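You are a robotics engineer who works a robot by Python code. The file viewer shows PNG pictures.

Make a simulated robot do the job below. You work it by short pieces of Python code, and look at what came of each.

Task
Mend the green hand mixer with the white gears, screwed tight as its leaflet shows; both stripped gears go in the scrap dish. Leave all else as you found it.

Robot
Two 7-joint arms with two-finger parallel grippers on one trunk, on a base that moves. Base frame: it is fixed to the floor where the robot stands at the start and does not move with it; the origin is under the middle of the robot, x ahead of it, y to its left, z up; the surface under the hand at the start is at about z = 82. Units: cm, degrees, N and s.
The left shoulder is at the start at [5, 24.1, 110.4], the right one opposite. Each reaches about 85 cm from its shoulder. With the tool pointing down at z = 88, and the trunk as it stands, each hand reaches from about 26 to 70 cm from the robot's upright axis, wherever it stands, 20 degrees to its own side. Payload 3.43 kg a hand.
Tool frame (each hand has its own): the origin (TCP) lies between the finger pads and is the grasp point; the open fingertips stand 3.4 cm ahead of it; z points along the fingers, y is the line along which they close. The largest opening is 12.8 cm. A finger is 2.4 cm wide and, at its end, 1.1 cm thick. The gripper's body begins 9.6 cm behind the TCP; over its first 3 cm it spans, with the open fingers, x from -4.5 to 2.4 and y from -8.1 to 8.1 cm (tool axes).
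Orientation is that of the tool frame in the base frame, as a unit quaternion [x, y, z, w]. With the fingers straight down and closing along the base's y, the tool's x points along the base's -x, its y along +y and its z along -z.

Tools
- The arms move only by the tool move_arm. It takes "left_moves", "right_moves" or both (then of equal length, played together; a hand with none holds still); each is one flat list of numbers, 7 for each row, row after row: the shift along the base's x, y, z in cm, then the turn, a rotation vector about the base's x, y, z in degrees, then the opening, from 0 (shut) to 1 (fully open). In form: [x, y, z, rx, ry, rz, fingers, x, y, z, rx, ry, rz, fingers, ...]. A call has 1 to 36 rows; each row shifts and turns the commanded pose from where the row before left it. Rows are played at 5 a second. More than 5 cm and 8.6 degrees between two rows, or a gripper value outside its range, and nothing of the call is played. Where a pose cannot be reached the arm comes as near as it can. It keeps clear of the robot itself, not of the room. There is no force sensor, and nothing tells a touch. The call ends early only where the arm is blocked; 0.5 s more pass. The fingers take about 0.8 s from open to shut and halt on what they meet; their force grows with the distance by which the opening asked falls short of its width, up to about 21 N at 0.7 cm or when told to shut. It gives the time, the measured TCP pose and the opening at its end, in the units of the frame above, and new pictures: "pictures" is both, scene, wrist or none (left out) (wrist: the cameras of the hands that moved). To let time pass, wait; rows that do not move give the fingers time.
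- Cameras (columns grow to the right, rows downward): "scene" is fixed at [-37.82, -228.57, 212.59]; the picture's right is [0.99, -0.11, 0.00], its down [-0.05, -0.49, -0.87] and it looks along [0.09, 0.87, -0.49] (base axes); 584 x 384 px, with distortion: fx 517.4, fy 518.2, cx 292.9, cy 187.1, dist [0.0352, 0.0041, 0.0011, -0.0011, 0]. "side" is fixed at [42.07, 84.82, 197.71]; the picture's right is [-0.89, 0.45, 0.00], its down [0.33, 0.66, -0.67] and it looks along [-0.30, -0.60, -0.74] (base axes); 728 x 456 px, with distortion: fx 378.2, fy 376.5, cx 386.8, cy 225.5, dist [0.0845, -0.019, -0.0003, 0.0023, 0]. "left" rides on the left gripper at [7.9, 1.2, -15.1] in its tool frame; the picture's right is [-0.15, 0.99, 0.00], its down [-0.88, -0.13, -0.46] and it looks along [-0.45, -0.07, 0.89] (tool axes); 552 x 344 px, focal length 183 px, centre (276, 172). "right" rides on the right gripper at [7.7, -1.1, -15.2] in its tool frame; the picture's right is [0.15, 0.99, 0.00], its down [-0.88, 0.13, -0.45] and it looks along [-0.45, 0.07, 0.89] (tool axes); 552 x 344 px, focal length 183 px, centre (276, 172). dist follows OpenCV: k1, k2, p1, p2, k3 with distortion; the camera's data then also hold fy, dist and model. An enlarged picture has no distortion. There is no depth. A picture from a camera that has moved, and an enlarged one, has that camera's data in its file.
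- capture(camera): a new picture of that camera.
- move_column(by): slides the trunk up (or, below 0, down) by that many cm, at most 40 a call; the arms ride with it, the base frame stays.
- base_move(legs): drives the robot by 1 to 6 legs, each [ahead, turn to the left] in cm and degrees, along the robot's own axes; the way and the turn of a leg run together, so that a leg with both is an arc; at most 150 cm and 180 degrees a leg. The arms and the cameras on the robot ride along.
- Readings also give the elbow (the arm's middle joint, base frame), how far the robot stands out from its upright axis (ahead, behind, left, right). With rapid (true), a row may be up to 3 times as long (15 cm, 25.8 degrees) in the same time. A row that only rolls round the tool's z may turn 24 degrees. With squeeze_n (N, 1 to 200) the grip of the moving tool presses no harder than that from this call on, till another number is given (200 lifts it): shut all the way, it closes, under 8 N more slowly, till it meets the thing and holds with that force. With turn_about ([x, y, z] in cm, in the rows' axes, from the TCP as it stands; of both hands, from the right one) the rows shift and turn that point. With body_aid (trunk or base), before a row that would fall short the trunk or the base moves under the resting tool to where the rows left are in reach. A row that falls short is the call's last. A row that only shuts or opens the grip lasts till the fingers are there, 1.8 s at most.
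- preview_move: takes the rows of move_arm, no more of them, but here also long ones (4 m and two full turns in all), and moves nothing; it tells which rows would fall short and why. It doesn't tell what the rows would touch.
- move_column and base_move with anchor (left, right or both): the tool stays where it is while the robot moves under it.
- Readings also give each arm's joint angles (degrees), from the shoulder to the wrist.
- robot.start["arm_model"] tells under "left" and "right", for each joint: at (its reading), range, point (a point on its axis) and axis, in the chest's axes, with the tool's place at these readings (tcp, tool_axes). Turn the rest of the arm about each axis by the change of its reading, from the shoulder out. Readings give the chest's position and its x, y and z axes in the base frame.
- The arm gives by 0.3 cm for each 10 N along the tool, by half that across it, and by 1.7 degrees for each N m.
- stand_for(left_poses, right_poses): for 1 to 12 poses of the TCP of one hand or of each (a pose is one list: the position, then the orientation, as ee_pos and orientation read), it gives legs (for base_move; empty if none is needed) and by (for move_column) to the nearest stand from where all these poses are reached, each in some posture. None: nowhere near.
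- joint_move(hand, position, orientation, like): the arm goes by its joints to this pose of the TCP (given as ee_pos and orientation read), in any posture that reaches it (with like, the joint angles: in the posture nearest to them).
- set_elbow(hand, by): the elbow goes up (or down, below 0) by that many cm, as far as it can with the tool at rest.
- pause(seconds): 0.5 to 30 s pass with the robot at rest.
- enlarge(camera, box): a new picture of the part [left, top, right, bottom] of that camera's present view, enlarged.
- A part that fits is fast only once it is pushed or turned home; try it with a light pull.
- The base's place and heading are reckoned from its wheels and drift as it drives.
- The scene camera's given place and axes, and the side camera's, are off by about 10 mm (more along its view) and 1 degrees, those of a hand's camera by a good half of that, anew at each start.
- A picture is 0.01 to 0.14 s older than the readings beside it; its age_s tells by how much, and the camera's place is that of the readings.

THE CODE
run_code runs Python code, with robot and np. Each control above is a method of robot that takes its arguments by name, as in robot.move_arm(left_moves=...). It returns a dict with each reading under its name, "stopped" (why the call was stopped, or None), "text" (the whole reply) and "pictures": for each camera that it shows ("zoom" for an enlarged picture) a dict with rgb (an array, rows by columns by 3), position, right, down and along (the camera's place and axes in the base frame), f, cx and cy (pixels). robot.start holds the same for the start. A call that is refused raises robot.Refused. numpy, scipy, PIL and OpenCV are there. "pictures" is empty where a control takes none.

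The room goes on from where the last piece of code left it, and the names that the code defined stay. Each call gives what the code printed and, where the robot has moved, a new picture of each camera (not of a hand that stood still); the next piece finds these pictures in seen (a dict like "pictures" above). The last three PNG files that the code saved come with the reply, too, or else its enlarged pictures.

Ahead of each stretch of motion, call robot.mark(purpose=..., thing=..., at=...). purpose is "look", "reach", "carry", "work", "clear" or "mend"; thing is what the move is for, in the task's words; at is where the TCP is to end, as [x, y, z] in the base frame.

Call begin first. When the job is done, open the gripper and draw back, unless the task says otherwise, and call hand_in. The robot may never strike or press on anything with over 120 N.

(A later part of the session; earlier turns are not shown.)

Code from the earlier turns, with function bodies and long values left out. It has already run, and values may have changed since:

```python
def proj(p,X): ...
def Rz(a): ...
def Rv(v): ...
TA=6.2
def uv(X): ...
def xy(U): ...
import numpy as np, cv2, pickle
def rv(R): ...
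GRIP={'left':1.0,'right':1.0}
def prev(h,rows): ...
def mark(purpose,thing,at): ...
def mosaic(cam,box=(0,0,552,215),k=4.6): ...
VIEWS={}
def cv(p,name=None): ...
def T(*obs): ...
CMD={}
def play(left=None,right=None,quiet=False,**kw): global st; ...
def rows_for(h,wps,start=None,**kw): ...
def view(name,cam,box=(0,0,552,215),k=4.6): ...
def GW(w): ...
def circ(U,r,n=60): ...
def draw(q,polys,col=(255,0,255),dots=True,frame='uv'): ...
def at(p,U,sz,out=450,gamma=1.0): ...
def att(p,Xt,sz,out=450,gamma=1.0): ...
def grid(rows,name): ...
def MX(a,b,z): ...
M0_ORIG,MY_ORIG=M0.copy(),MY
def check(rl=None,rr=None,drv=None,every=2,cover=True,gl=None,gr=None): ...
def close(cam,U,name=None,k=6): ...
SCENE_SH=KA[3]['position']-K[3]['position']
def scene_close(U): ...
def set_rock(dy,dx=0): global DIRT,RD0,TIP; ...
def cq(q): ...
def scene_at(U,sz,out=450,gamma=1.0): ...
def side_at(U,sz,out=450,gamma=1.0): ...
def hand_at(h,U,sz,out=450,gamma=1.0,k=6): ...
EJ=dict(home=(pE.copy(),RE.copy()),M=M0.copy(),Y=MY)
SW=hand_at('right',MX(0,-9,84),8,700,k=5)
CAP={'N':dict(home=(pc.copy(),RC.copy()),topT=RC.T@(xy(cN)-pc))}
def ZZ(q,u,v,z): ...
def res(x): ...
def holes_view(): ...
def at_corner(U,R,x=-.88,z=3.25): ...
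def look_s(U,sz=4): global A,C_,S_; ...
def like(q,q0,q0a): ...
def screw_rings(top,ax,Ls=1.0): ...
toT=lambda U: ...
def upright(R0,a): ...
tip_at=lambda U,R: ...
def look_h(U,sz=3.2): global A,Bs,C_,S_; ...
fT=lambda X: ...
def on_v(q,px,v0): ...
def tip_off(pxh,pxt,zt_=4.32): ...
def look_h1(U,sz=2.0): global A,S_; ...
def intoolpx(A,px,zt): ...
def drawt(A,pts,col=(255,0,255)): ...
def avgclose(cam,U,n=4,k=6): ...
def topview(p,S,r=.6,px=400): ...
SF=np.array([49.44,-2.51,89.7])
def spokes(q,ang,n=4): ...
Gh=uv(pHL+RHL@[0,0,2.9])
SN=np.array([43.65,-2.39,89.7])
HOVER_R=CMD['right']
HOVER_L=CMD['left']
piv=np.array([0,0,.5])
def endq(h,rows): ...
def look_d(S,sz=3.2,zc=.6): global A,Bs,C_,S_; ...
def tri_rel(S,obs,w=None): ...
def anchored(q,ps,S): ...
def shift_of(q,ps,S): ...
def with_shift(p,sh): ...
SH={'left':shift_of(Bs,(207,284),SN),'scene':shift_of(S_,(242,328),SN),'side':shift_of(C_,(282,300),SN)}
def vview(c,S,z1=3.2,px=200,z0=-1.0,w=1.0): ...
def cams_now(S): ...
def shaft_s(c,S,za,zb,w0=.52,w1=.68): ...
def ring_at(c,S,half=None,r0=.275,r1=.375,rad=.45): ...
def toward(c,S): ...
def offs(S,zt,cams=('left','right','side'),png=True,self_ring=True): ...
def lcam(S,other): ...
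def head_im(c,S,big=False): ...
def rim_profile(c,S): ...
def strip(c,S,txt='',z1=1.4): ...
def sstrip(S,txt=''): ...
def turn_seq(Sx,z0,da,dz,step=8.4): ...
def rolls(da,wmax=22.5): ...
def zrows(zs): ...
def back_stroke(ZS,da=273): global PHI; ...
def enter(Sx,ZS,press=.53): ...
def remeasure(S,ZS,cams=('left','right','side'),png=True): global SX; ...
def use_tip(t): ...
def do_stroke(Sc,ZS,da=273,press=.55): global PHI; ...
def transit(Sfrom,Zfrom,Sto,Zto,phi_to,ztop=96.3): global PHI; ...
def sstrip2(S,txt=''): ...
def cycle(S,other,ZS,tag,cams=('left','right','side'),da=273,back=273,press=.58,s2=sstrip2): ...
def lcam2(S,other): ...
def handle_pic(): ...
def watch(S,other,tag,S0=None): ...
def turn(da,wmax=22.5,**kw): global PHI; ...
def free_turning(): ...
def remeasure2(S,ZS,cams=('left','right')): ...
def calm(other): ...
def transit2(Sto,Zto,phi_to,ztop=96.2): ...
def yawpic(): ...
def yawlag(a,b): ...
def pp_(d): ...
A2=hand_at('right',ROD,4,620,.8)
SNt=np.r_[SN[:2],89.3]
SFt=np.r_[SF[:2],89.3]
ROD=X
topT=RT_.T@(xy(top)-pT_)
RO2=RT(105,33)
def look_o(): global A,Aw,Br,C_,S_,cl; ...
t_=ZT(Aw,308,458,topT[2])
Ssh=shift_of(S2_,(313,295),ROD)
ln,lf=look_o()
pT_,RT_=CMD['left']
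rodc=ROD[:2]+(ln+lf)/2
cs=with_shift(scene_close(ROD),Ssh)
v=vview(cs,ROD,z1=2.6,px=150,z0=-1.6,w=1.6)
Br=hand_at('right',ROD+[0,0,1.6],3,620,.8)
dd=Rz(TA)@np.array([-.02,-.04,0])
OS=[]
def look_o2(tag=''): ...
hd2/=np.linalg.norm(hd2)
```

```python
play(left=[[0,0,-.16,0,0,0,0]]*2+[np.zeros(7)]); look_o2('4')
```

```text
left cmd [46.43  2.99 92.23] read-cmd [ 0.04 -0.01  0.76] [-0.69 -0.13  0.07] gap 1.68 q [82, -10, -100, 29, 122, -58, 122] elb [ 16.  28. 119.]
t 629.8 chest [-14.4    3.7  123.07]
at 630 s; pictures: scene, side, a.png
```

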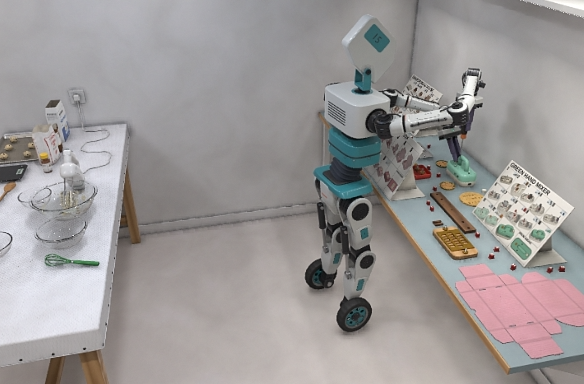

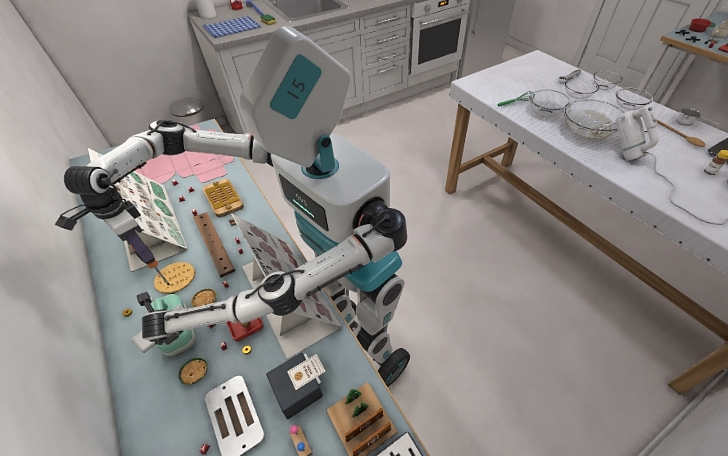

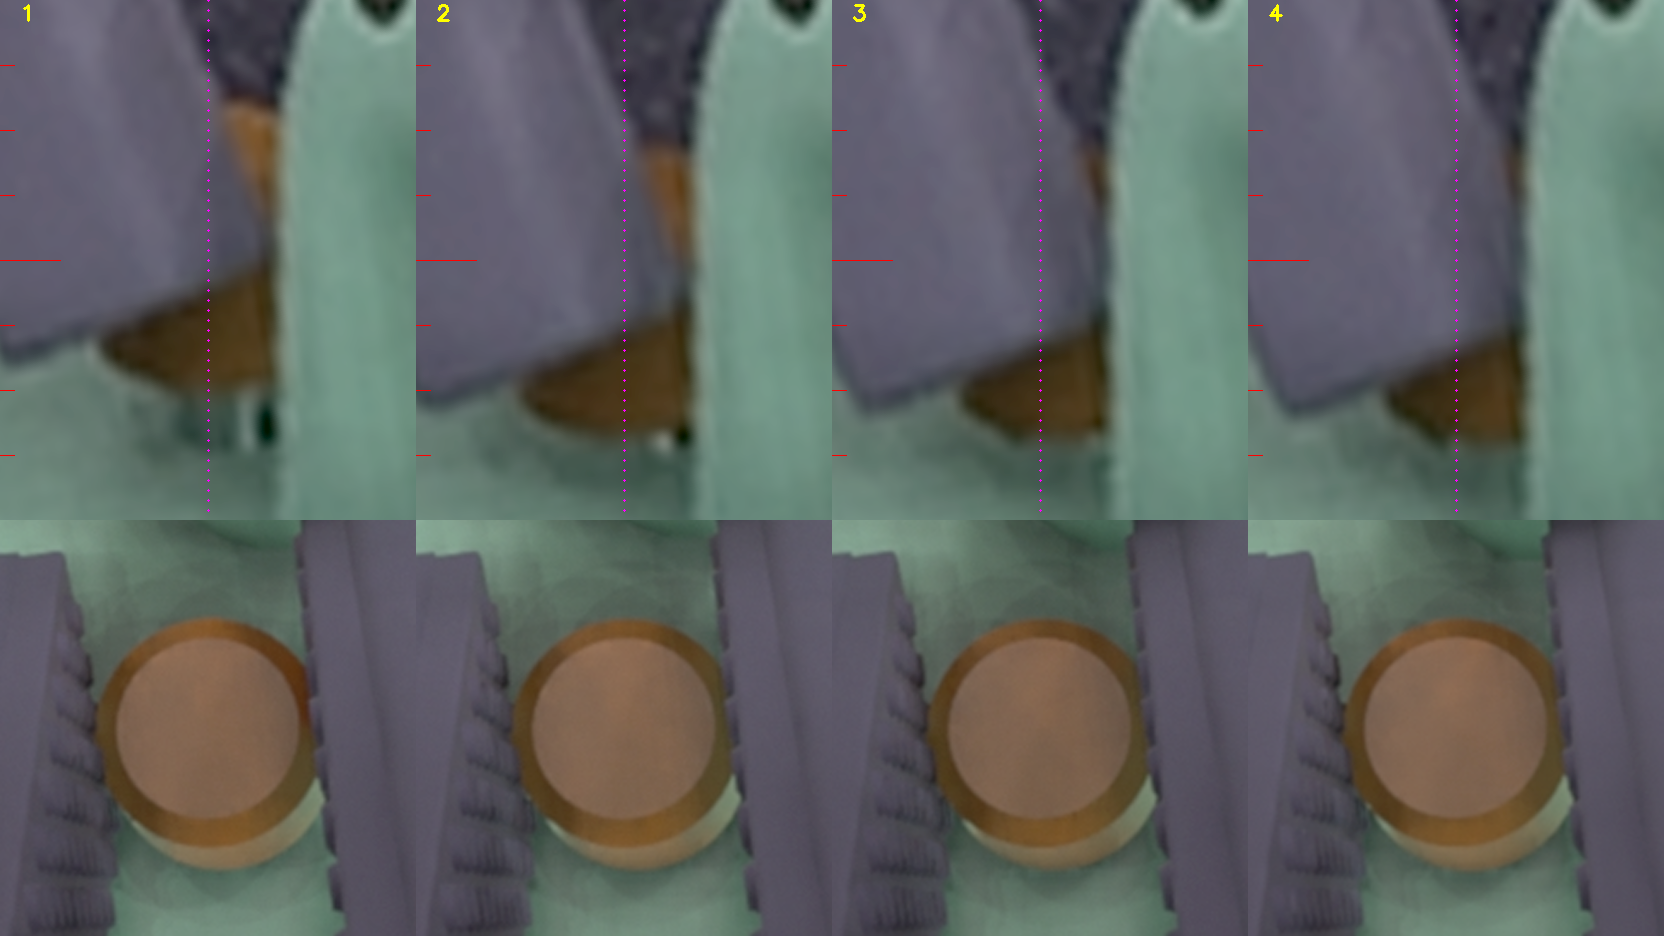

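```python
pl0,Rl0=CMD['left']; gO=GW(2.6)
r_un=np.array([np.r_[-.05*hd2+[0,0,.35],0,0,0,0],np.r_[-.04*hd2+[0,0,.35],0,0,0,0],np.r_[np.zeros(6),0],np.r_[np.zeros(6),gO],np.r_[np.zeros(6),gO]])
st_l=(pl0+r_un[:,:3].sum(0),Rl0); pLh,RLh=HOVER_L; back=pLh-6.5*RLh[:,2]; dvL=rv(RLh@Rl0.T)
GRIP['left']=gO
r2=rows_for('left',[dict(p=st_l[0]-2.2*Rl0[:,2]+[0,0,.6],v=1.2,b=1),dict(p=xy([42.5,11,101]),R=Rv(dvL*.3)@Rl0,g=GW(4.8)),dict(p=xy([37.5,17,109]),R=Rv(dvL*.8)@Rl0),dict(p=back,R=RLh)],start=st_l)
GRIP['left']=0.0
rl=np.vstack([r_un,r2])
pRh=xy([38.13,7.6,114.6]); RRh=HOVER_R[1]
rr=rows_for('right',[dict(p=pRh,R=RRh,v=2.6)]); rr=np.vstack([np.zeros((len(rl)-len(rr)+1,7)),rr])
print(len(rl),len(rr)); q=check(rl,rr,drv='right',every=2,gr=3,gl=1.7); prev('left',rl); prev('right',rr)
```

```text
16 17
0 L [46.  3. 93.] R [ 41.  -9. 116.] L-R 6.9 leaflets 3.2 16.7 mixer 0.2 4.6 q7 122 40
2 L [46.  3. 93.] R [ 41.  -9. 116.] L-R 6.9 leaflets 3.4 16.7 mixer 0.2 4.6 q7 122 40
4 L [46.  3. 93.] R [ 41.  -9. 116.] L-R 6.9 leaflets 3.4 16.7 mixer 0.3 4.6 q7 122 40
6 L [46.  4. 95.] R [ 41.  -9. 116.] L-R 7.6 leaflets 4.8 16.7 mixer 1.6 4.6 q7 125 40
8 L [44.  8. 99.] R [ 41.  -9. 116.] L-R 12.2 leaflets 10.4 16.7 mixer 6.5 4.6 q7 126 40
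10 L [ 41.  13. 103.] R [ 41.  -5. 116.] L-R 12.8 leaflets 13.0 16.3 mixer 12.8 5.1 q7 117 44
12 L [ 38.  16. 108.] R [ 40.  -0. 115.] L-R 10.8 leaflets 12.1 15.7 mixer 18.9 5.9 q7 105 48
14 L [ 36.  17. 111.] R [ 39.   4. 115.] L-R 6.6 leaflets 10.2 15.2 mixer 22.5 7.9 q7 96 52
16 L [ 36.  17. 112.] R [ 38.   8. 115.] L-R 3.5 leaflets 9.8 15.0 mixer 23.0 8.3 q7 94 53
every row is in reach
every row is in reach
at 630 s; pictures: scene, side
```

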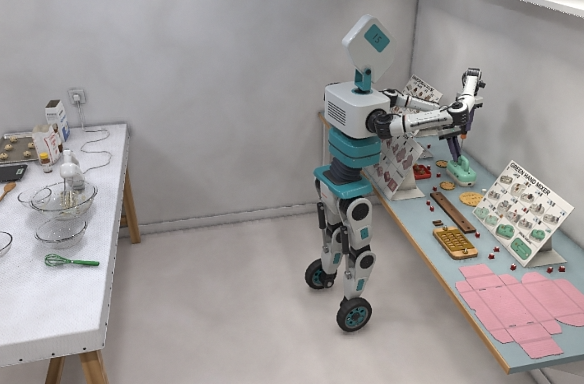

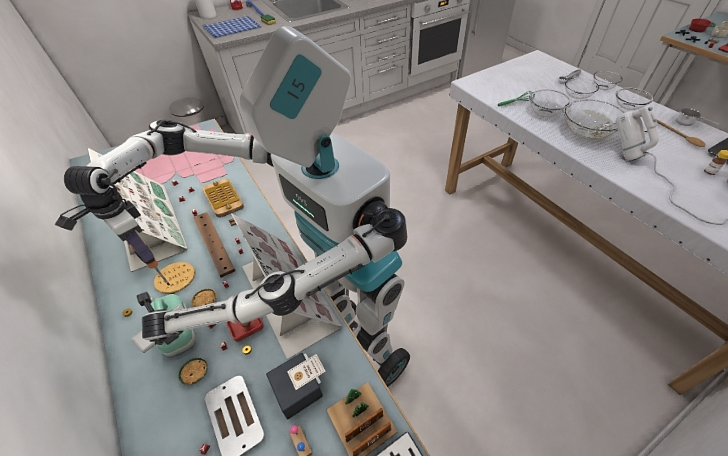

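```python
GRIP['left']=gO
mid=(xy([42.5,11,101]),Rv(dvL*.3)@Rl0)
r2=rows_for('left',[dict(p=st_l[0]-2.2*Rl0[:,2]+[0,0,.6],v=1.2,b=1),dict(p=mid[0],R=mid[1],g=GW(4.8))],start=st_l)
GRIP['left']=0.0
mark('clear','orange button',mid[0])
play(left=np.vstack([r_un,r2]))
BH=np.r_[ROD[:2],90.0]
cl=cq(mosaic('left',(200,90,330,190),6)|{'cmd':CMD['left']})
A=at(cl,MX(0,2.6,89.5),9,700,.8); Br=hand_at('right',BH,5,430,.8); S_=scene_at(BH,5,430,.8); C_=side_at(BH,5,430,.8)
grid([[A,Br,S_,C_]],'/workdir/a.png')
```

```text
left cmd [ 42.5  11.  101. ] read-cmd [ 0.02 -0.11  0.15] [-0.06  0.01  0.12] gap 4.75 q [85, 22, -94, 69, 129, -48, 122] elb [ 12.  44. 120.]
t 632.8 chest [-14.2    3.75 122.66]
at 633 s; pictures: scene, left, side, a.png
```

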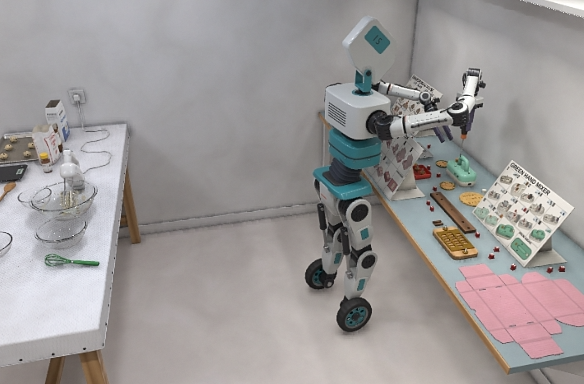

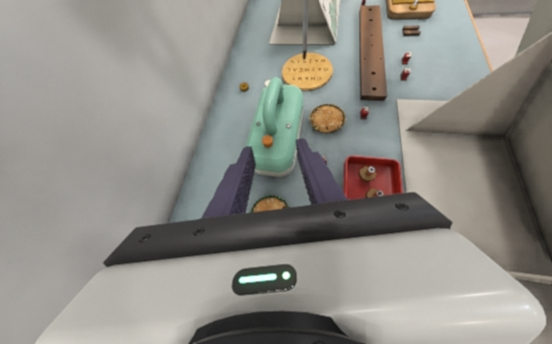

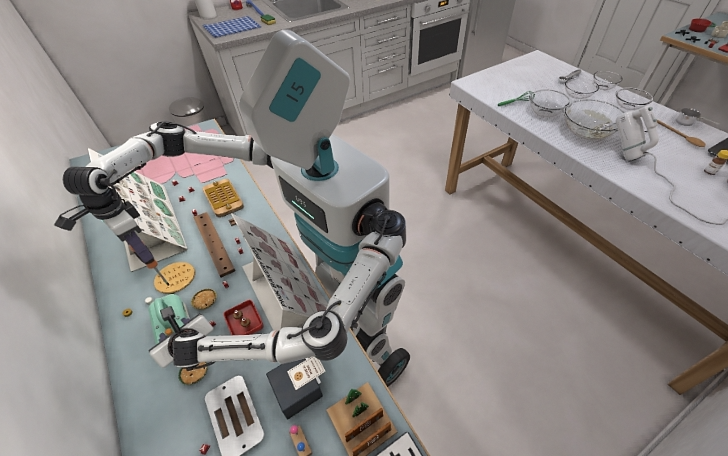

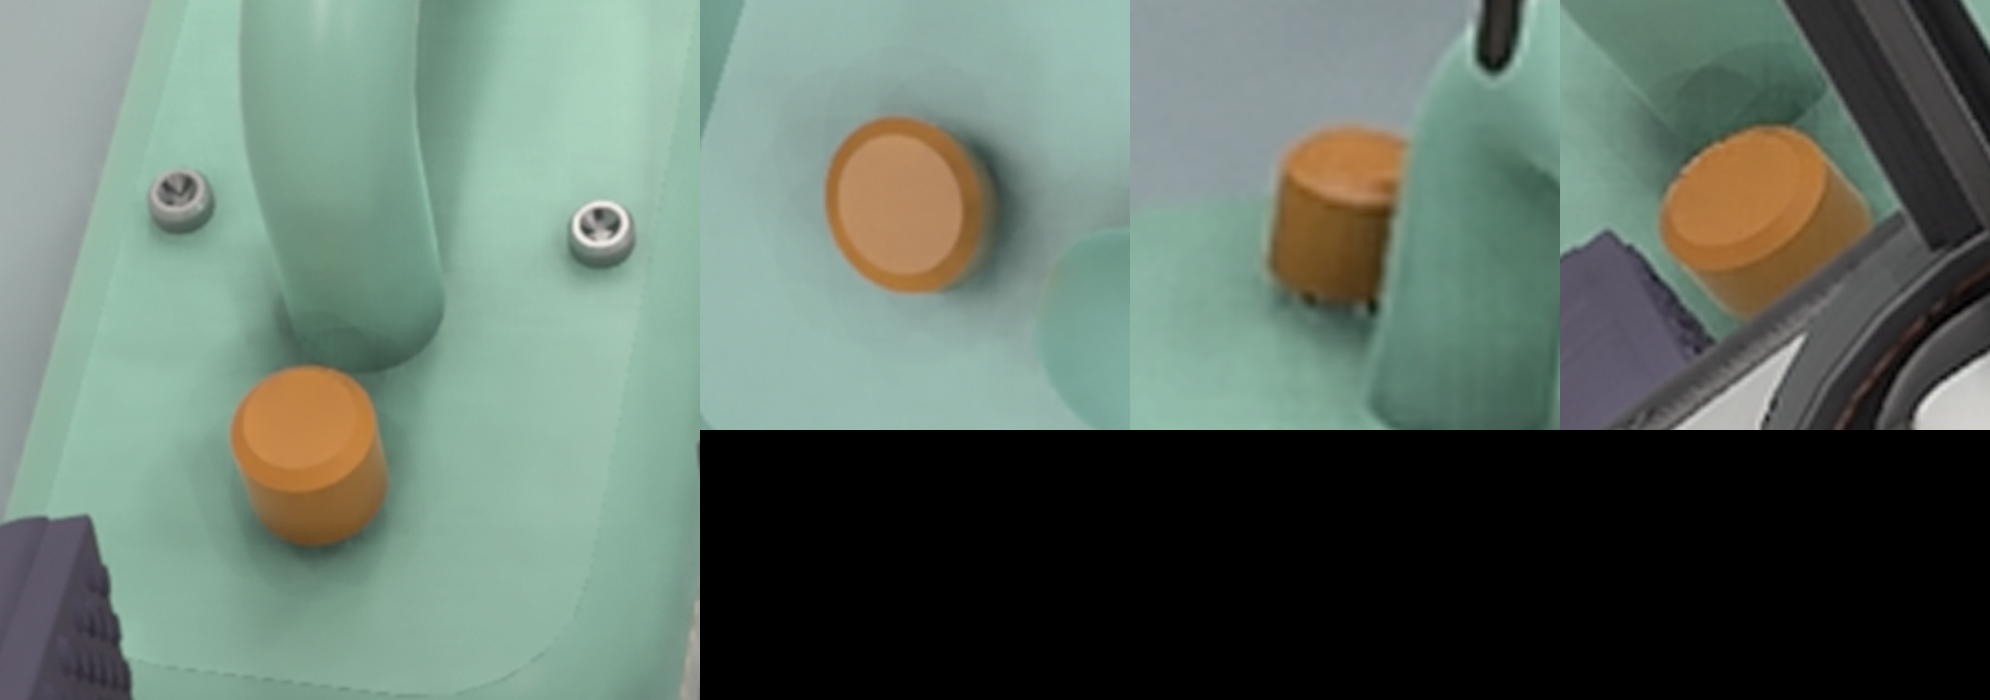

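```python
ln,_=ring_at(cl,SNt); lf,_=ring_at(cl,SFt); cr=cq(close('right',(SN+SF)/2+[0,1.5,0],None,6)); rn,_=ring_at(cr,SNt); rf,_=ring_at(cr,SFt); print(ln,lf,rn,rf)
cA=with_shift(A,-(Rz(TA)@np.r_[(ln+lf)/2,0])); cB=with_shift(Br,-(Rz(TA)@np.r_[(rn+rf)/2,0]))
X,e=T((cA,300,420),(cB,200,204)); print('button top now',X,e)
Mo=np.array(M0_ORIG[0] if np.ndim(M0_ORIG[0]) else M0_ORIG[:2],float); print(M0_ORIG)
Uo=np.array([49.4,-0.8,89.5]); Q_=[];names=[]
for k in ['L2','L3','L4','L5','R1','L6','R2','R3','R4','R5','R6','R7','R8','R9','R10','R11','R12','L7','R13','L8']:
    p=VIEWS[k]; c=cv(p); d=np.linalg.norm(xy(Uo)-c['position']); u_,v_=proj(c,xy(Uo))
    if 0<u_<p['rgb'].shape[1] and 0<v_<p['rgb'].shape[0] and d<60:
        q_=at(p,Uo,10,390,.8); cv2.putText(q_['rgb'],k+' %.0f'%d,(5,20),0,.7,(255,255,0),2); Q_.append(q_); names.append(k)
grid([Q_[i:i+5] for i in range(0,len(Q_),5)],'/workdir/a.png'); print(names)
```

```text
[-0.07  0.14] [-0.1   0.13] [-0.    0.12] [-0.01  0.09]
button top now [46.72  1.82 90.79] [0.011, 0.011]
[49.54 -3.27 89.18]
['R1', 'R2', 'R10', 'R11', 'R12']
at 633 s; pictures: a.png
```

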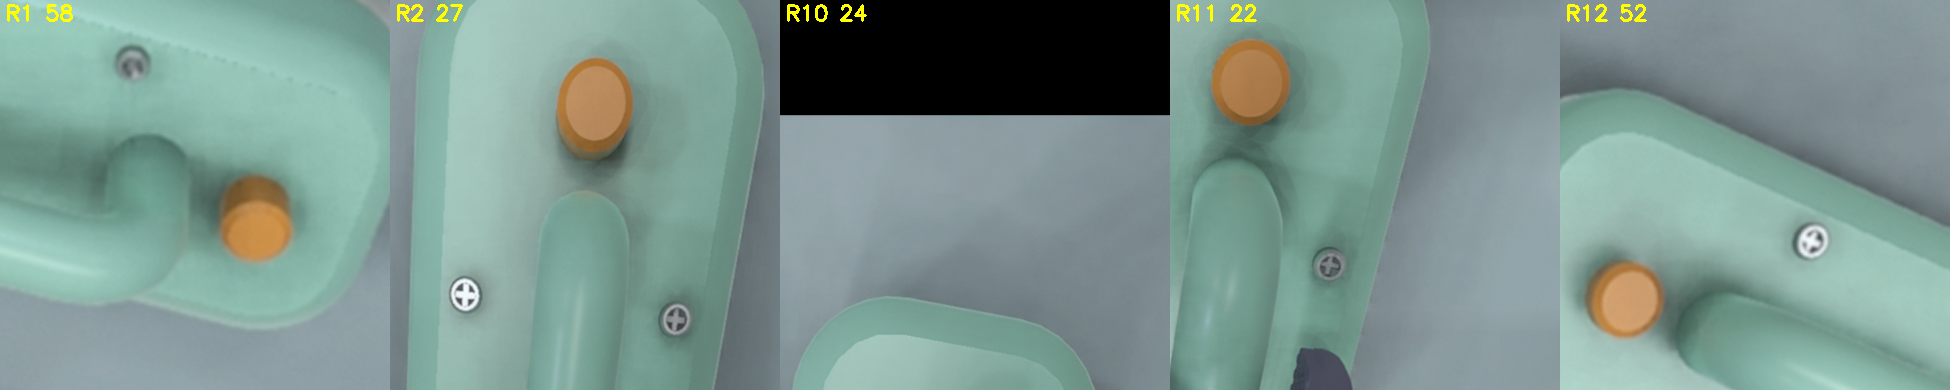

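```python
Q_=[];names=[]
for k in ['S1','S2','S3','S4','S5','S6','S7','L7','R13','L8','R14','L9','R15','S8','L10','R16','L11','R17','R18','L12','L13','R19','S9','L14']:
    p=VIEWS[k]; c=cv(p); Uo=np.array([48.5,-0.5,89.5]); d=np.linalg.norm(xy(Uo)-c['position']); u_,v_=proj(c,xy(Uo))
    if 0<u_<p['rgb'].shape[1] and 0<v_<p['rgb'].shape[0]:
        q_=at(p,Uo,18,330,.8); cv2.putText(q_['rgb'],k+' %.0f %.0f'%(d,c['f']/d),(5,20),0,.7,(255,255,0),2); Q_.append(q_); names.append(k)
grid([Q_[i:i+6] for i in range(0,len(Q_),6)],'/workdir/a.png'); print(names)
```

```text
['S1', 'S2', 'S3', 'S4', 'S5', 'S6', 'S7', 'R14', 'L9', 'R15', 'S8', 'R16', 'R18', 'R19', 'S9']
at 633 s; pictures: a.png
```

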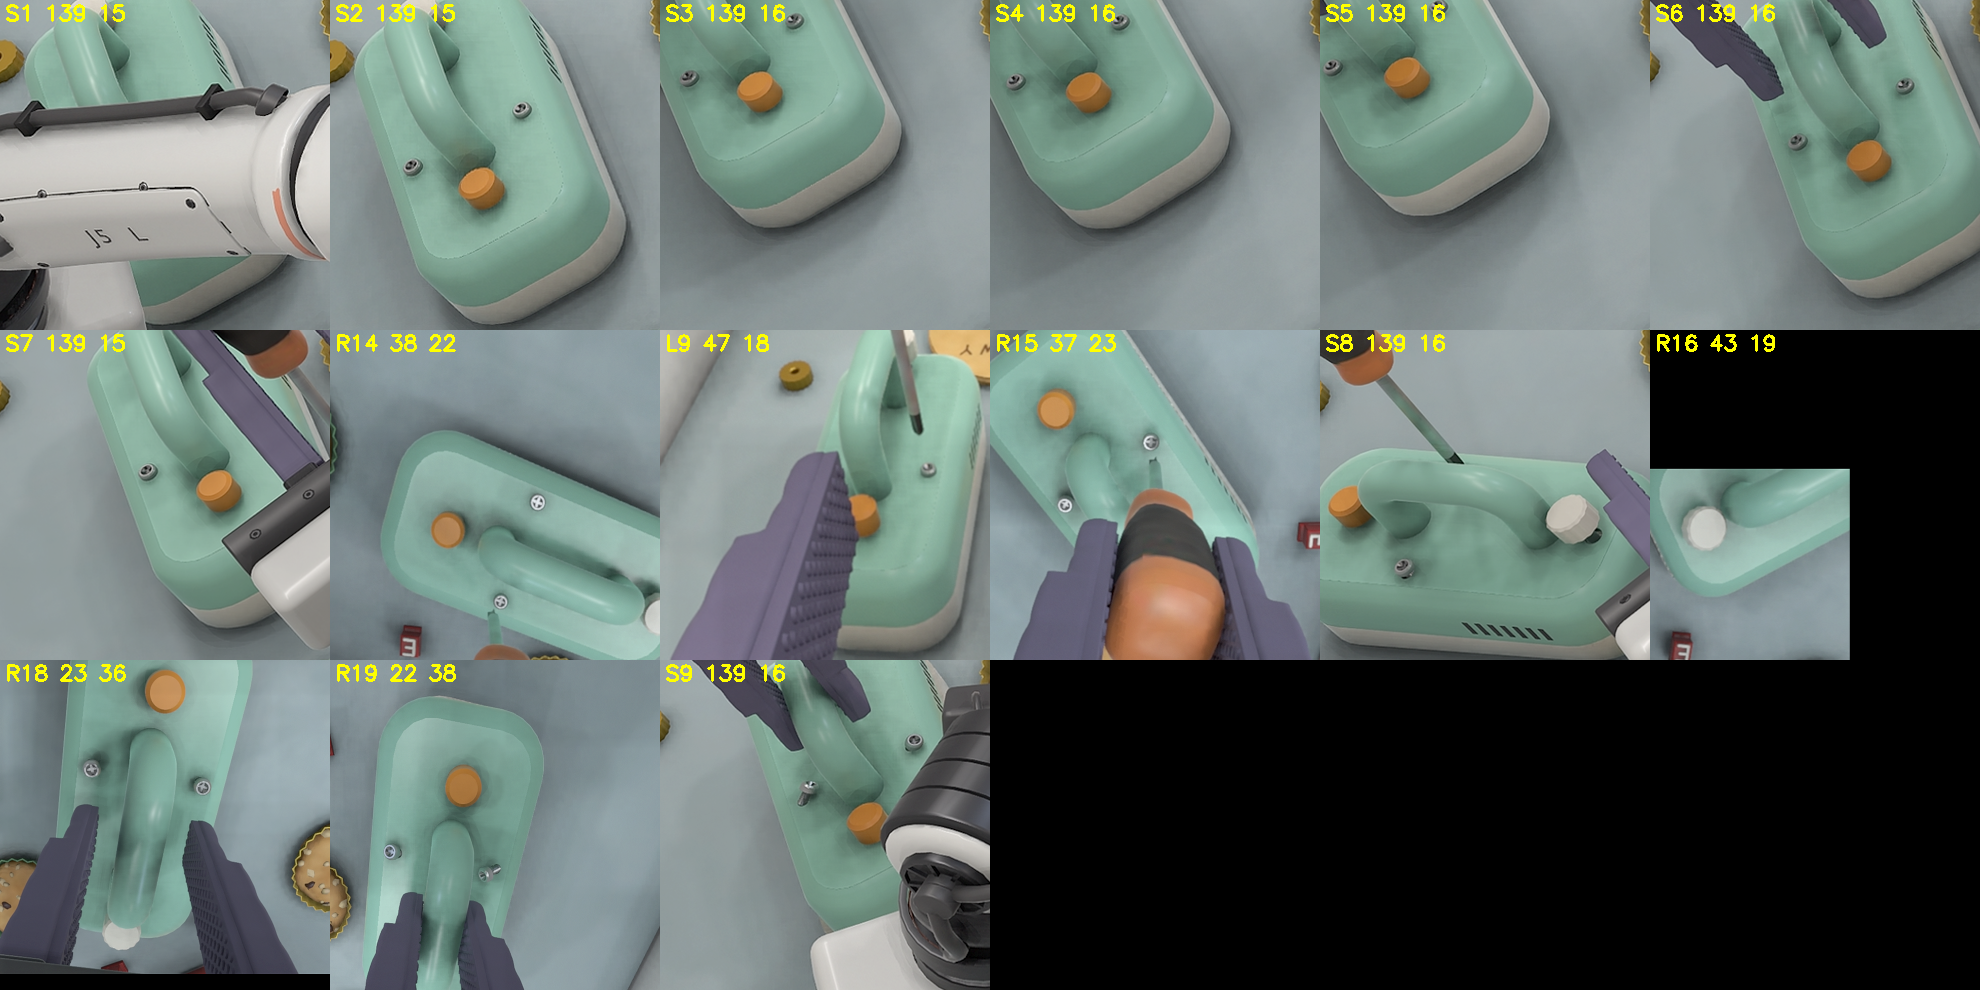

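```python
Uo=np.array([49.4,-1.2,89.6]); QO=[at(VIEWS[k],Uo,9,660,.8) for k in ('S2','R2','R1')]
Uo2=np.array([46.5,-0.5,89.6]); QO2=[at(VIEWS[k],Uo2,9,660,.8) for k in ('S7','R14','L9')]
grid([QO,QO2],'/workdir/a.png')
```

```text
at 633 s; pictures: a.png
```

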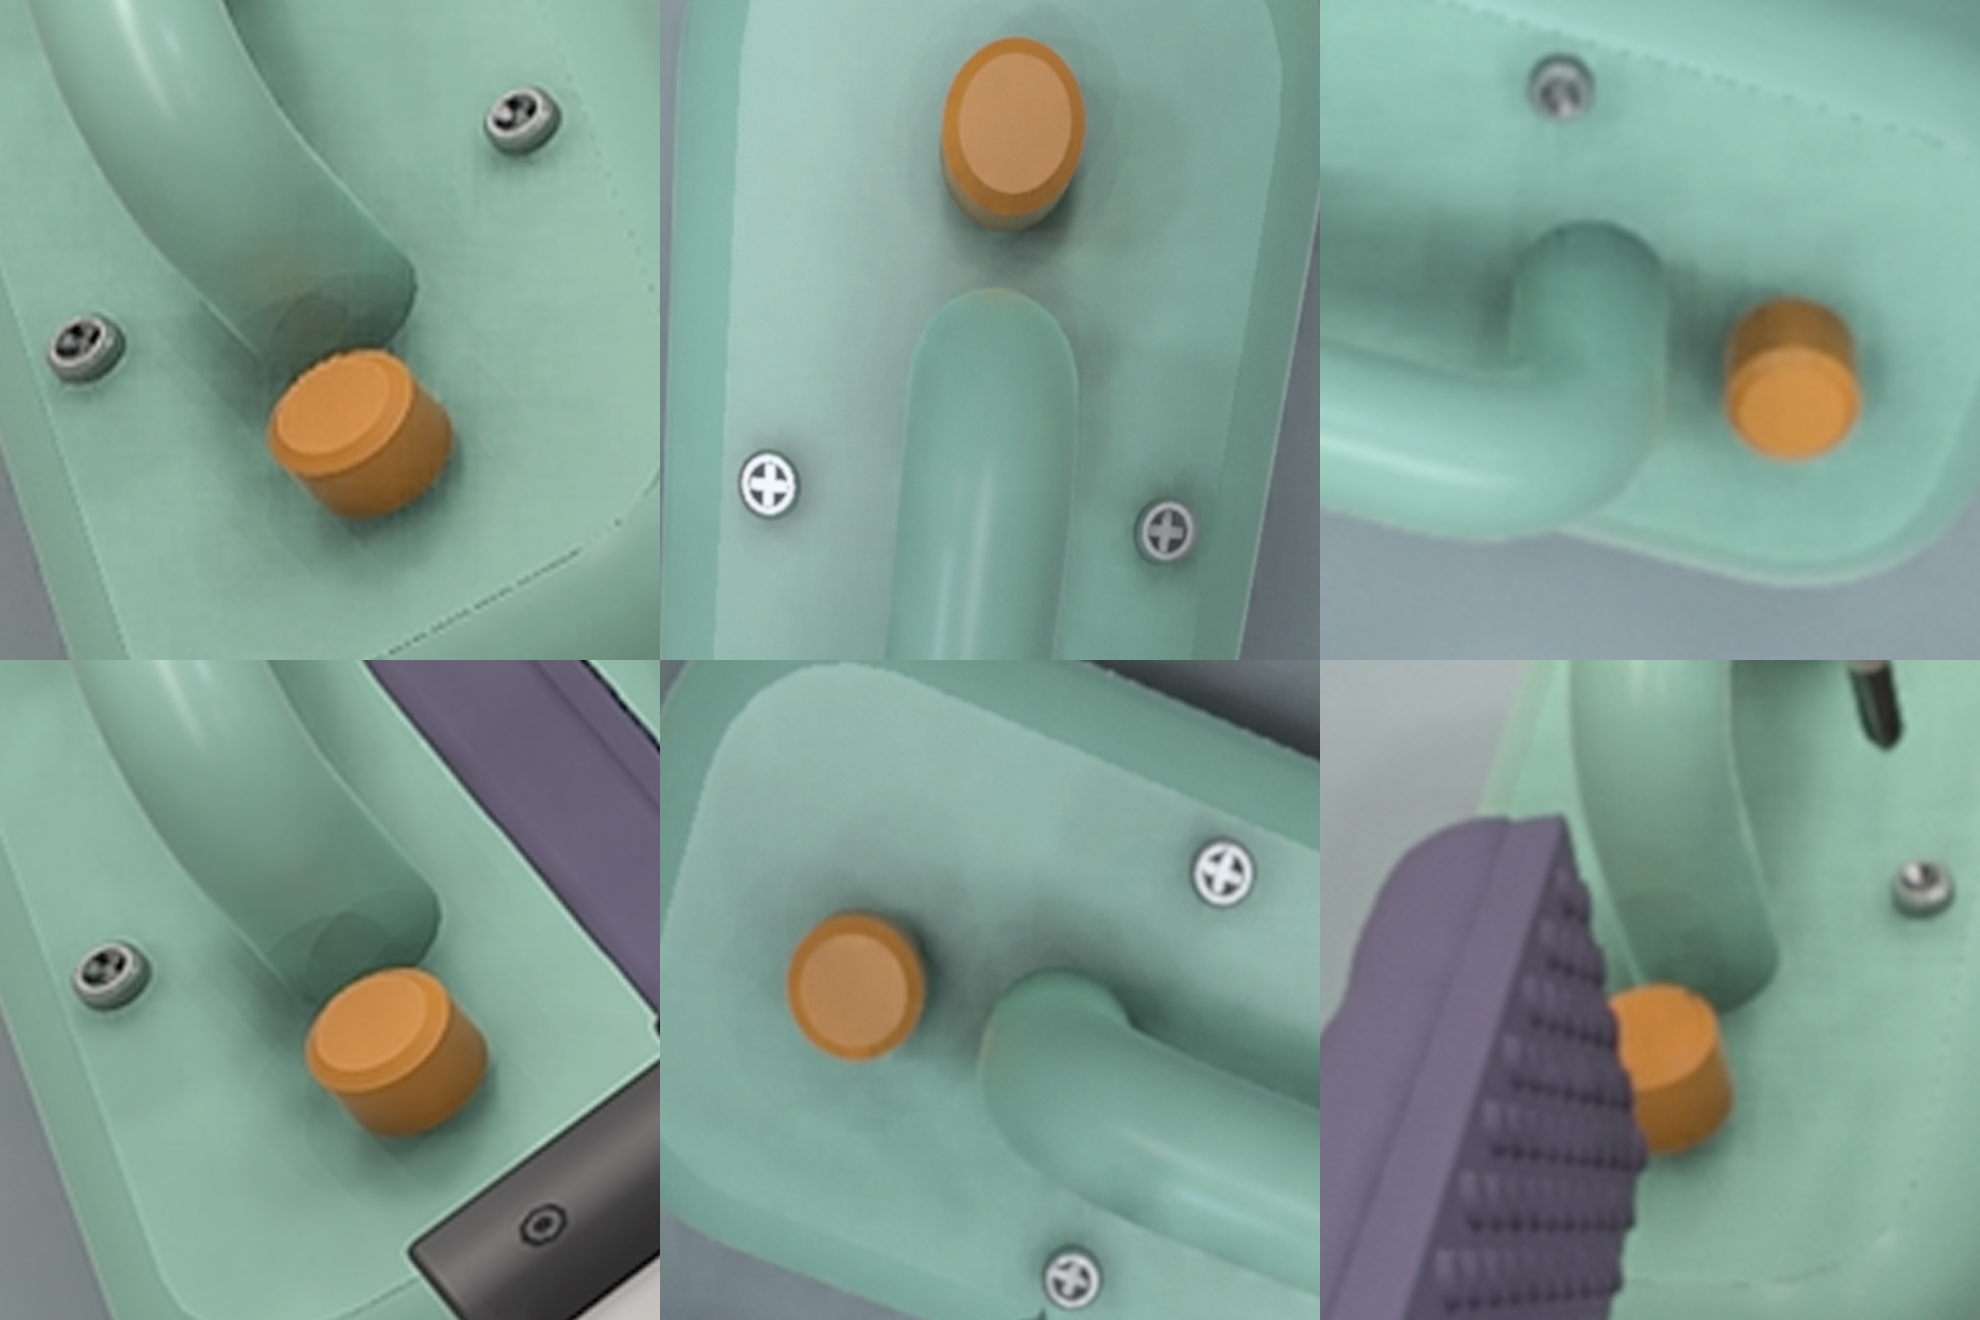

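```python
a,b,c3=QO
Sn,e=T((a,517,114),(b,109,484)); Sf,e2=T((a,80,342),(b,507,531)); Tp,e3=T((a,334,407),(b,355,123)); print(Sn,Sf,Tp,e,e2,e3,'height',Tp[2]-(Sn[2]+Sf[2])/2)
X,e=tri_rel(Sn,[(a,(517,114),(334,407)),(b,(109,484),(355,123)),(c3,(240,95),(473,411))]); print(X-Sn,e)
a,b,c3=QO2
Sf,e2=T((a,106,309),(b,563,214)); Tp,e3=T((a,371,363),(b,195,328)); print(Sf,Tp,e2,e3,'height',Tp[2]-Sf[2])
# now, with the side camera as then
cs=with_shift(close('side',BH+[0,-1.5,0]),SH['side']); qs_=at(cs,np.array([46.5,-.5,89.6]),9,660,.8); qr_=at(cr,np.array([46.5,-.5,89.6]),9,660,.8)
grid([[qs_,qr_]],'/workdir/a.png')
```

```text
[46.6  -3.47 89.25] [52.39 -3.19 89.23] [49.3   0.88 90.71] [0.006, 0.006] [0.005, 0.005] [0.013, 0.013] height 1.4689621026794413
[2.7  4.35 1.46] [0.018, 0.019, 0.003]
[49.09 -2.82 89.22] [45.91  1.16 90.68] [0.0, 0.0] [0.013, 0.013] height 1.4641723413451189
at 633 s; pictures: a.png
```

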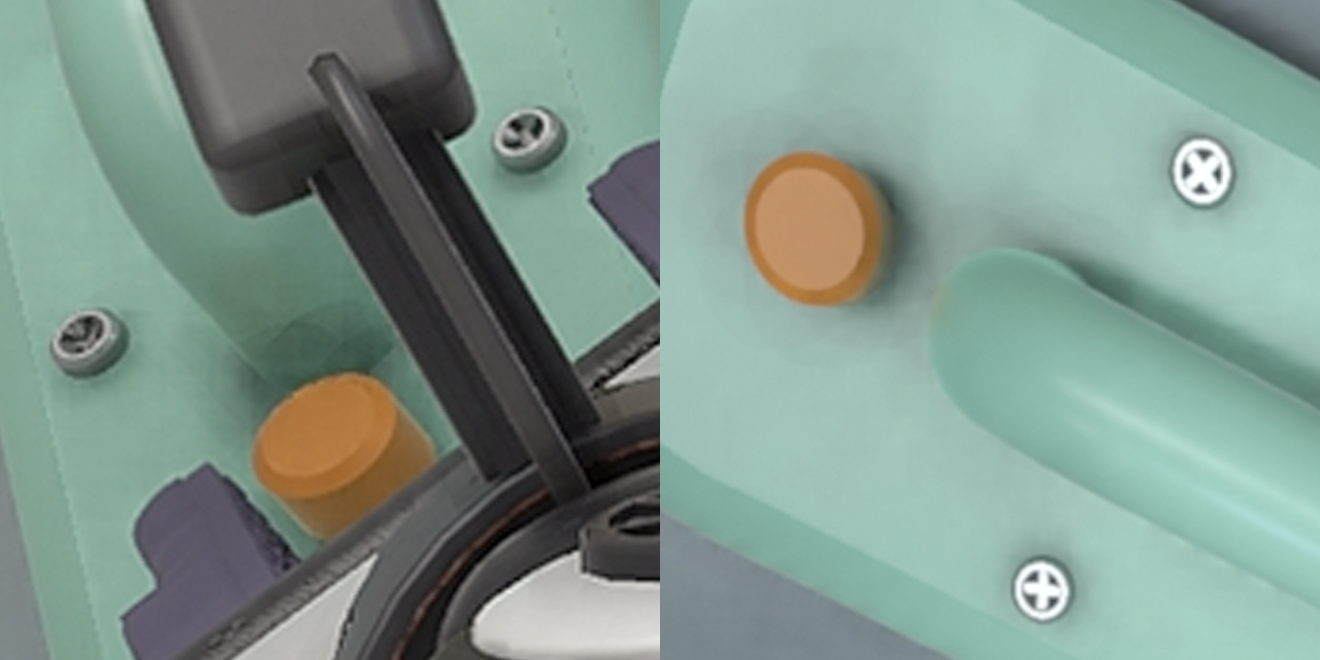

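```python
Sn,e=T((qs_,524,133),(qr_,382,590)); Sf,e2=T((qs_,84,337),(qr_,542,173)); Tp,e3=T((qs_,318,430),(qr_,149,229)); print(Sn,Sf,Tp,e,e2,e3,'height',Tp[2]-(Sn[2]+Sf[2])/2)
```

```text
[43.64 -2.29 89.37] [49.4  -2.43 89.36] [46.7   1.91 90.86] [0.036, 0.036] [0.009, 0.009] [0.018, 0.018] height 1.4923948412641437
at 633 s; pictures: none, as the robot has not moved
```

```python
pp_(EJ); print(list(VIEWS.keys())[58:]); print('SW'); pp_(SW); print('CAP'); pp_(CAP)
cs=with_shift(scene_close(ROD),Ssh); v=vview(cs,ROD,z1=2.0,px=130,z0=-2.0,w=1.6)
Q_=[{'rgb':o['rgb'][:520]} for o in OS[1:]]+[v]
Ue=np.array([46.6,1.7,87.5]); Q2=[]
for k in ['i0l','i0s','i1l','i2r','i3r','c4l','S10']:
    p=VIEWS[k]; c=cv(p); u_,v_=proj(c,xy(Ue))
    if 0<u_<p['rgb'].shape[1] and 0<v_<p['rgb'].shape[0]:
        q_=at(p,Ue,10,480,.8); cv2.putText(q_['rgb'],k,(5,20),0,.7,(255,255,0),2); Q2.append(q_)
grid([Q_,Q2[:4],Q2[4:]] if len(Q2)>4 else [Q_,Q2],'/workdir/a.png')
```

```text
home [46.24  1.43 90.02] [[1.0, 0.02, 0.0], [0.02, -1.0, 0.0], [0.0, 0.0, -1.0]]
  M [46.35 -2.77 89.2 ]
  Y 1.0
  park [ 26.15 -28.11  87.08] [[1.0, -0.0, 0.0], [-0.0, -1.0, 0.0], [-0.0, 0.0, -1.0]]
['i5r', 'fin_r', 'cov_r', 'cov_r2', 'cv_l', 'Lcov', 'sdR', 'sdS', 'sdL', 'hoL', 'hoR']
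SW
  position [ 76.    -3.4  108.15]
  right [-0.96 -0.28  0.01]
  down [-0.24  0.85  0.46]
  along [-0.14  0.44 -0.89]
  rgb [[[0 0 0]
  [0 0 0]
  [0 0 0]
  ...
  [0 0 0]
  [0 0 0]
  [0 0 0]]

 [[0 0 0]
  [0 0 0]
  [0 0 0]
  ...
  [0 0 0]
  [0 0 0]
  [0 0 0]]

 [[0 0 0]
  [0 0 0]
  [0 0 0]
  ...
  [0 0 0]
  [0 0 0]
  [0 0 0]]

 ...

 [[0 0 0]
  [0 0 0]
  [0 0 0]
  ...
  [0 0 0]
  [0 0 0]
  [0 0 0]]

 [[0 0 0]
  [0 0 0]
  [0 0 0]
  ...
  [0 0 0]
  [0 0 0]
  [0 0 0]]

 [[0 0 0]
  [0 0 0]
  [0 0 0]
  ...
  [0 0 0]
  [0 0 0]
  [0 0 0]]]
  f 1731.575224971897
  cx 399.7173782434602
  cy 1598.7799044311423
  cam right
  stand 2
  t 279.5
  tool [44.16 -0.4  92.1 ] [[0.02, -1.0, -0.0], [-1.0, -0.02, 0.01], [-0.01, 0.0, -1.0]]
  gap 2.23
  name None
  cmd [44.11 -0.51 92.1 ] [[0.02, -1.0, 0.0], [-1.0, -0.02, -0.0], [0.0, 0.0, -1.0]]
  cal True
CAP
  N dict_keys(['home', 'topT', 'park', 'U'])
  F dict_keys(['home', 'topT', 'park', 'U'])
at 633 s; pictures: a.png
```

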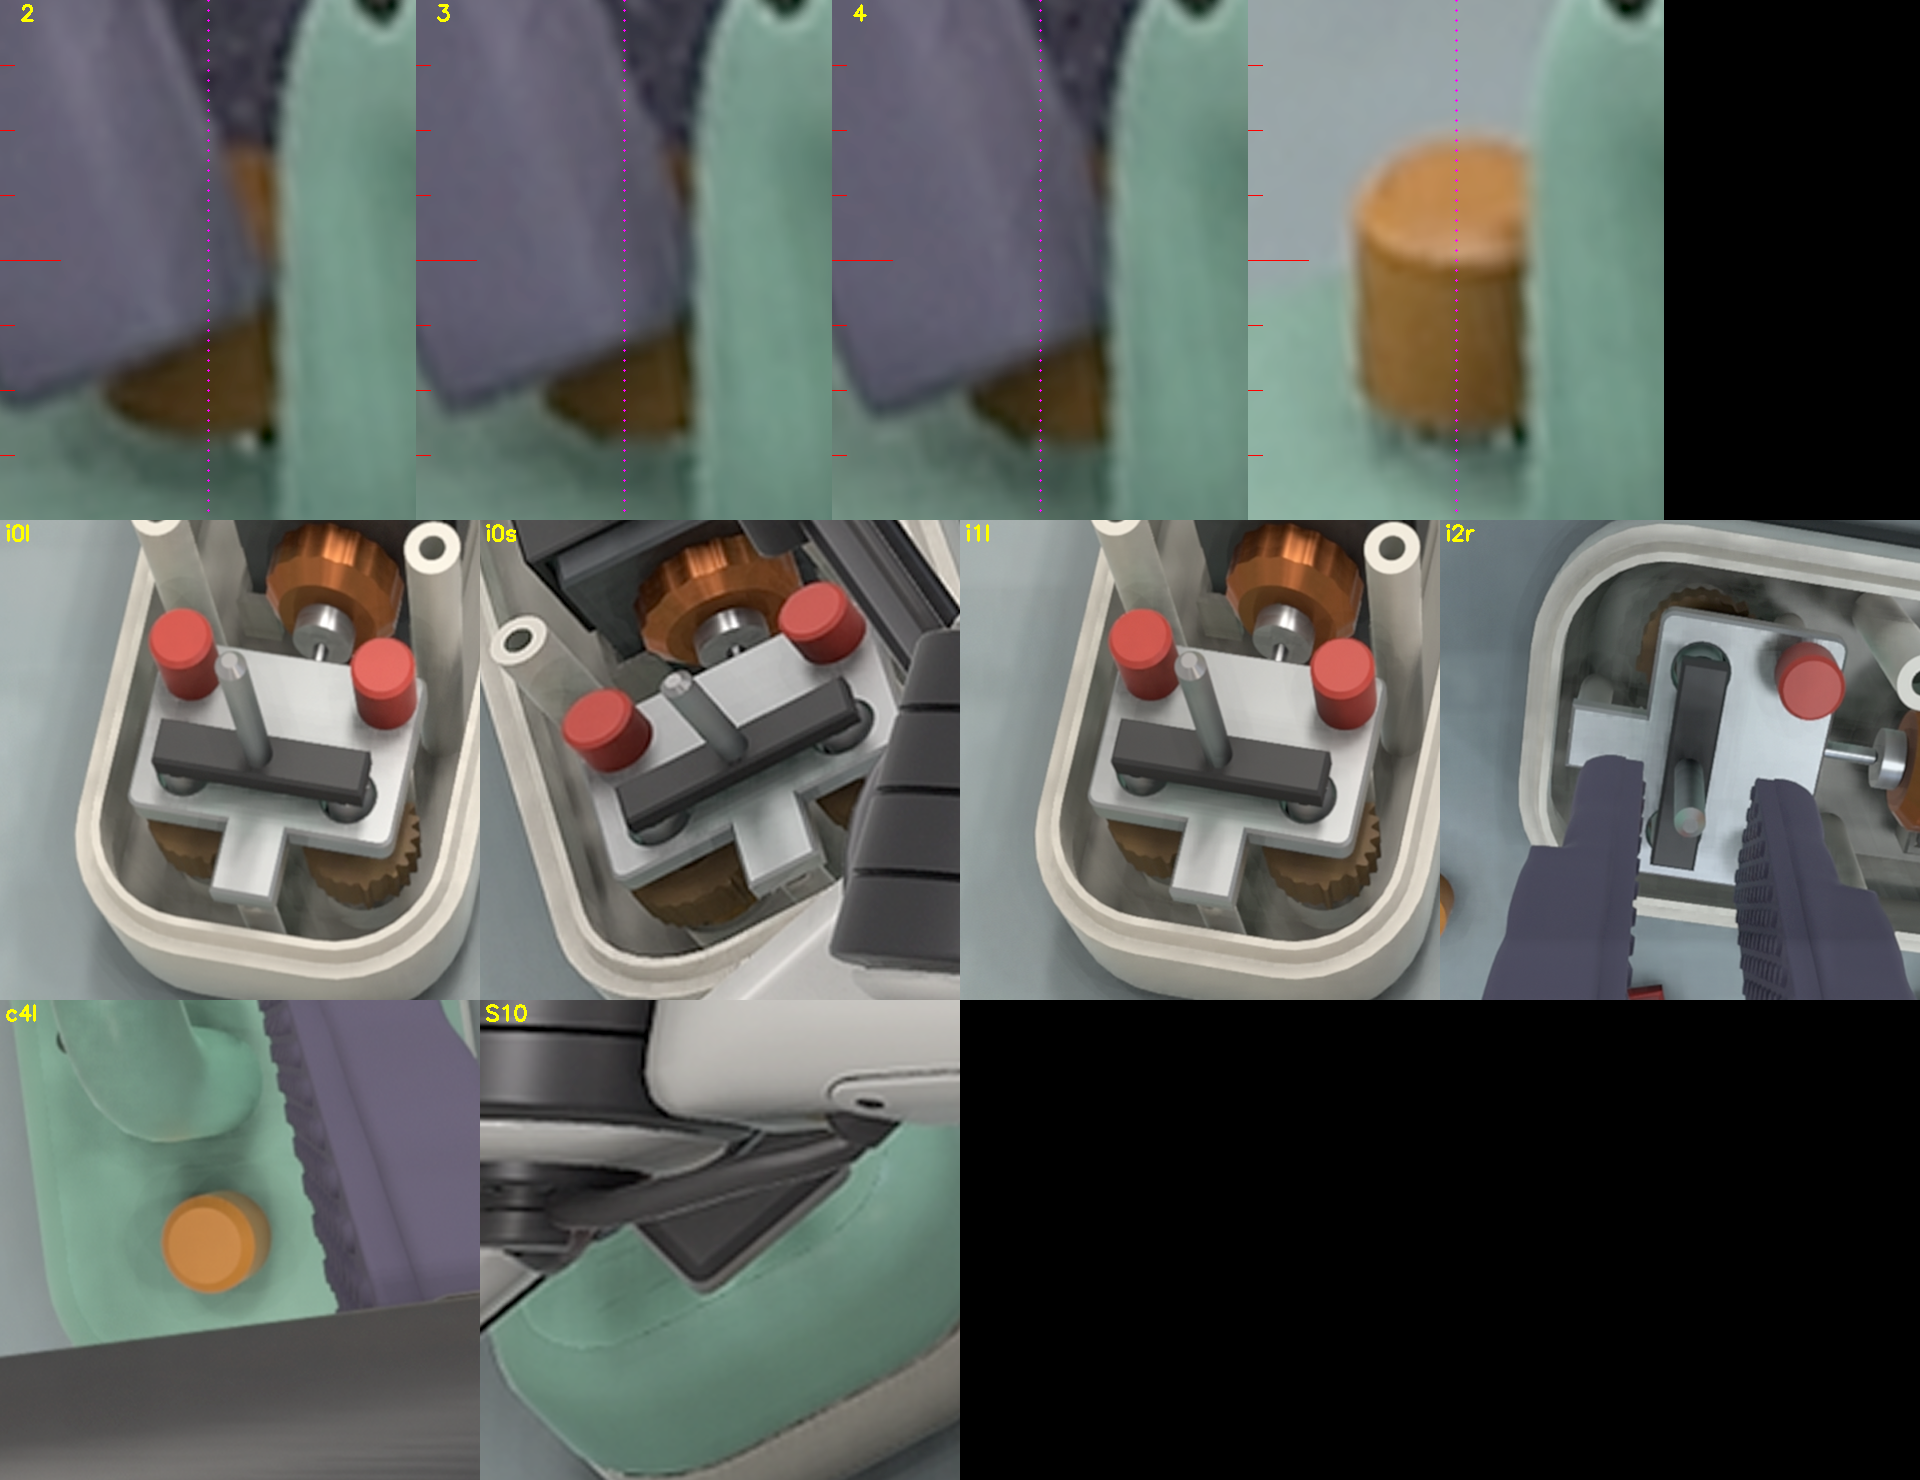

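```python
rl=rows_for('left',[dict(p=xy([37.5,17,109]),R=Rv(dvL*.8)@Rl0,v=3),dict(p=back,R=RLh,v=3)])
rr=rows_for('right',[dict(p=pRh,R=RRh,v=2.8)]); rr=np.vstack([np.zeros((1,7)),rr])
print(len(rl),len(rr)); q=check(rl,rr,drv='right',every=2,gr=3)
mark('reach','screwdriver',pLh)
play(left=rl,right=rr)
pR_,RR_=CMD['right']; axisR=[uv(pR_+RR_@(piv+DIRT*s)) for s in np.linspace(-2,18.3,42)]
pL=view('hoL','left',(200,40,360,230),4.6)
sc=mosaic('scene',(400,90,480,175),6); sc['position']=sc['position']+SCENE_SH
sd=mosaic('side',(120,230,260,350),6)
grid([[draw(at(cq(pL),Gh+[0,0,-1],14,640,.8),[axisR]),draw(at(sc,Gh+[0,0,-5],26,640,.8),[axisR]),draw(at(sd,Gh+[0,0,-3],22,640,.8),[axisR])]],'/workdir/a.png')
print('axis at grasp height',uv(pR_+RR_@(piv+DIRT*2.5)))
```

```text
8 9
0 L [ 42.  11. 102.] R [ 41.  -9. 116.] L-R 15.5 leaflets 12.7 16.3 mixer 10.5 4.6 q7 120 40
2 L [ 40.  14. 105.] R [ 41.  -5. 116.] L-R 13.5 leaflets 13.8 16.0 mixer 14.8 5.0 q7 113 44
4 L [ 38.  16. 108.] R [ 40.  -0. 115.] L-R 11.0 leaflets 11.7 15.3 mixer 19.8 5.9 q7 102 48
6 L [ 36.  17. 111.] R [ 39.   4. 115.] L-R 6.5 leaflets 10.1 14.9 mixer 22.6 7.9 q7 94 52
8 L [ 36.  17. 112.] R [ 38.   8. 115.] L-R 3.5 leaflets 9.8 14.7 mixer 23.0 8.3 q7 93 54
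left cmd [ 35.66  16.96 111.57] read-cmd [-0.04 -0.05  0.13] [-0.03  0.37  0.26] gap 4.75 q [53, 40, -55, 88, 146, -50, 100] elb [  2.  51. 108.]
right cmd [ 38.13   7.6  114.6 ] read-cmd [0.23 0.21 0.19] [-0.19  0.3   0.44] gap 2.89 q [109, 15, -90, 69, -74, 101, 52] elb [ 25. -19. 133.]
t 635.7 chest [-14.21   3.76 122.64] 
axis at grasp height [ 38.09   7.6  111.6 ]
at 636 s; pictures: scene, right, left, side, a.png
```

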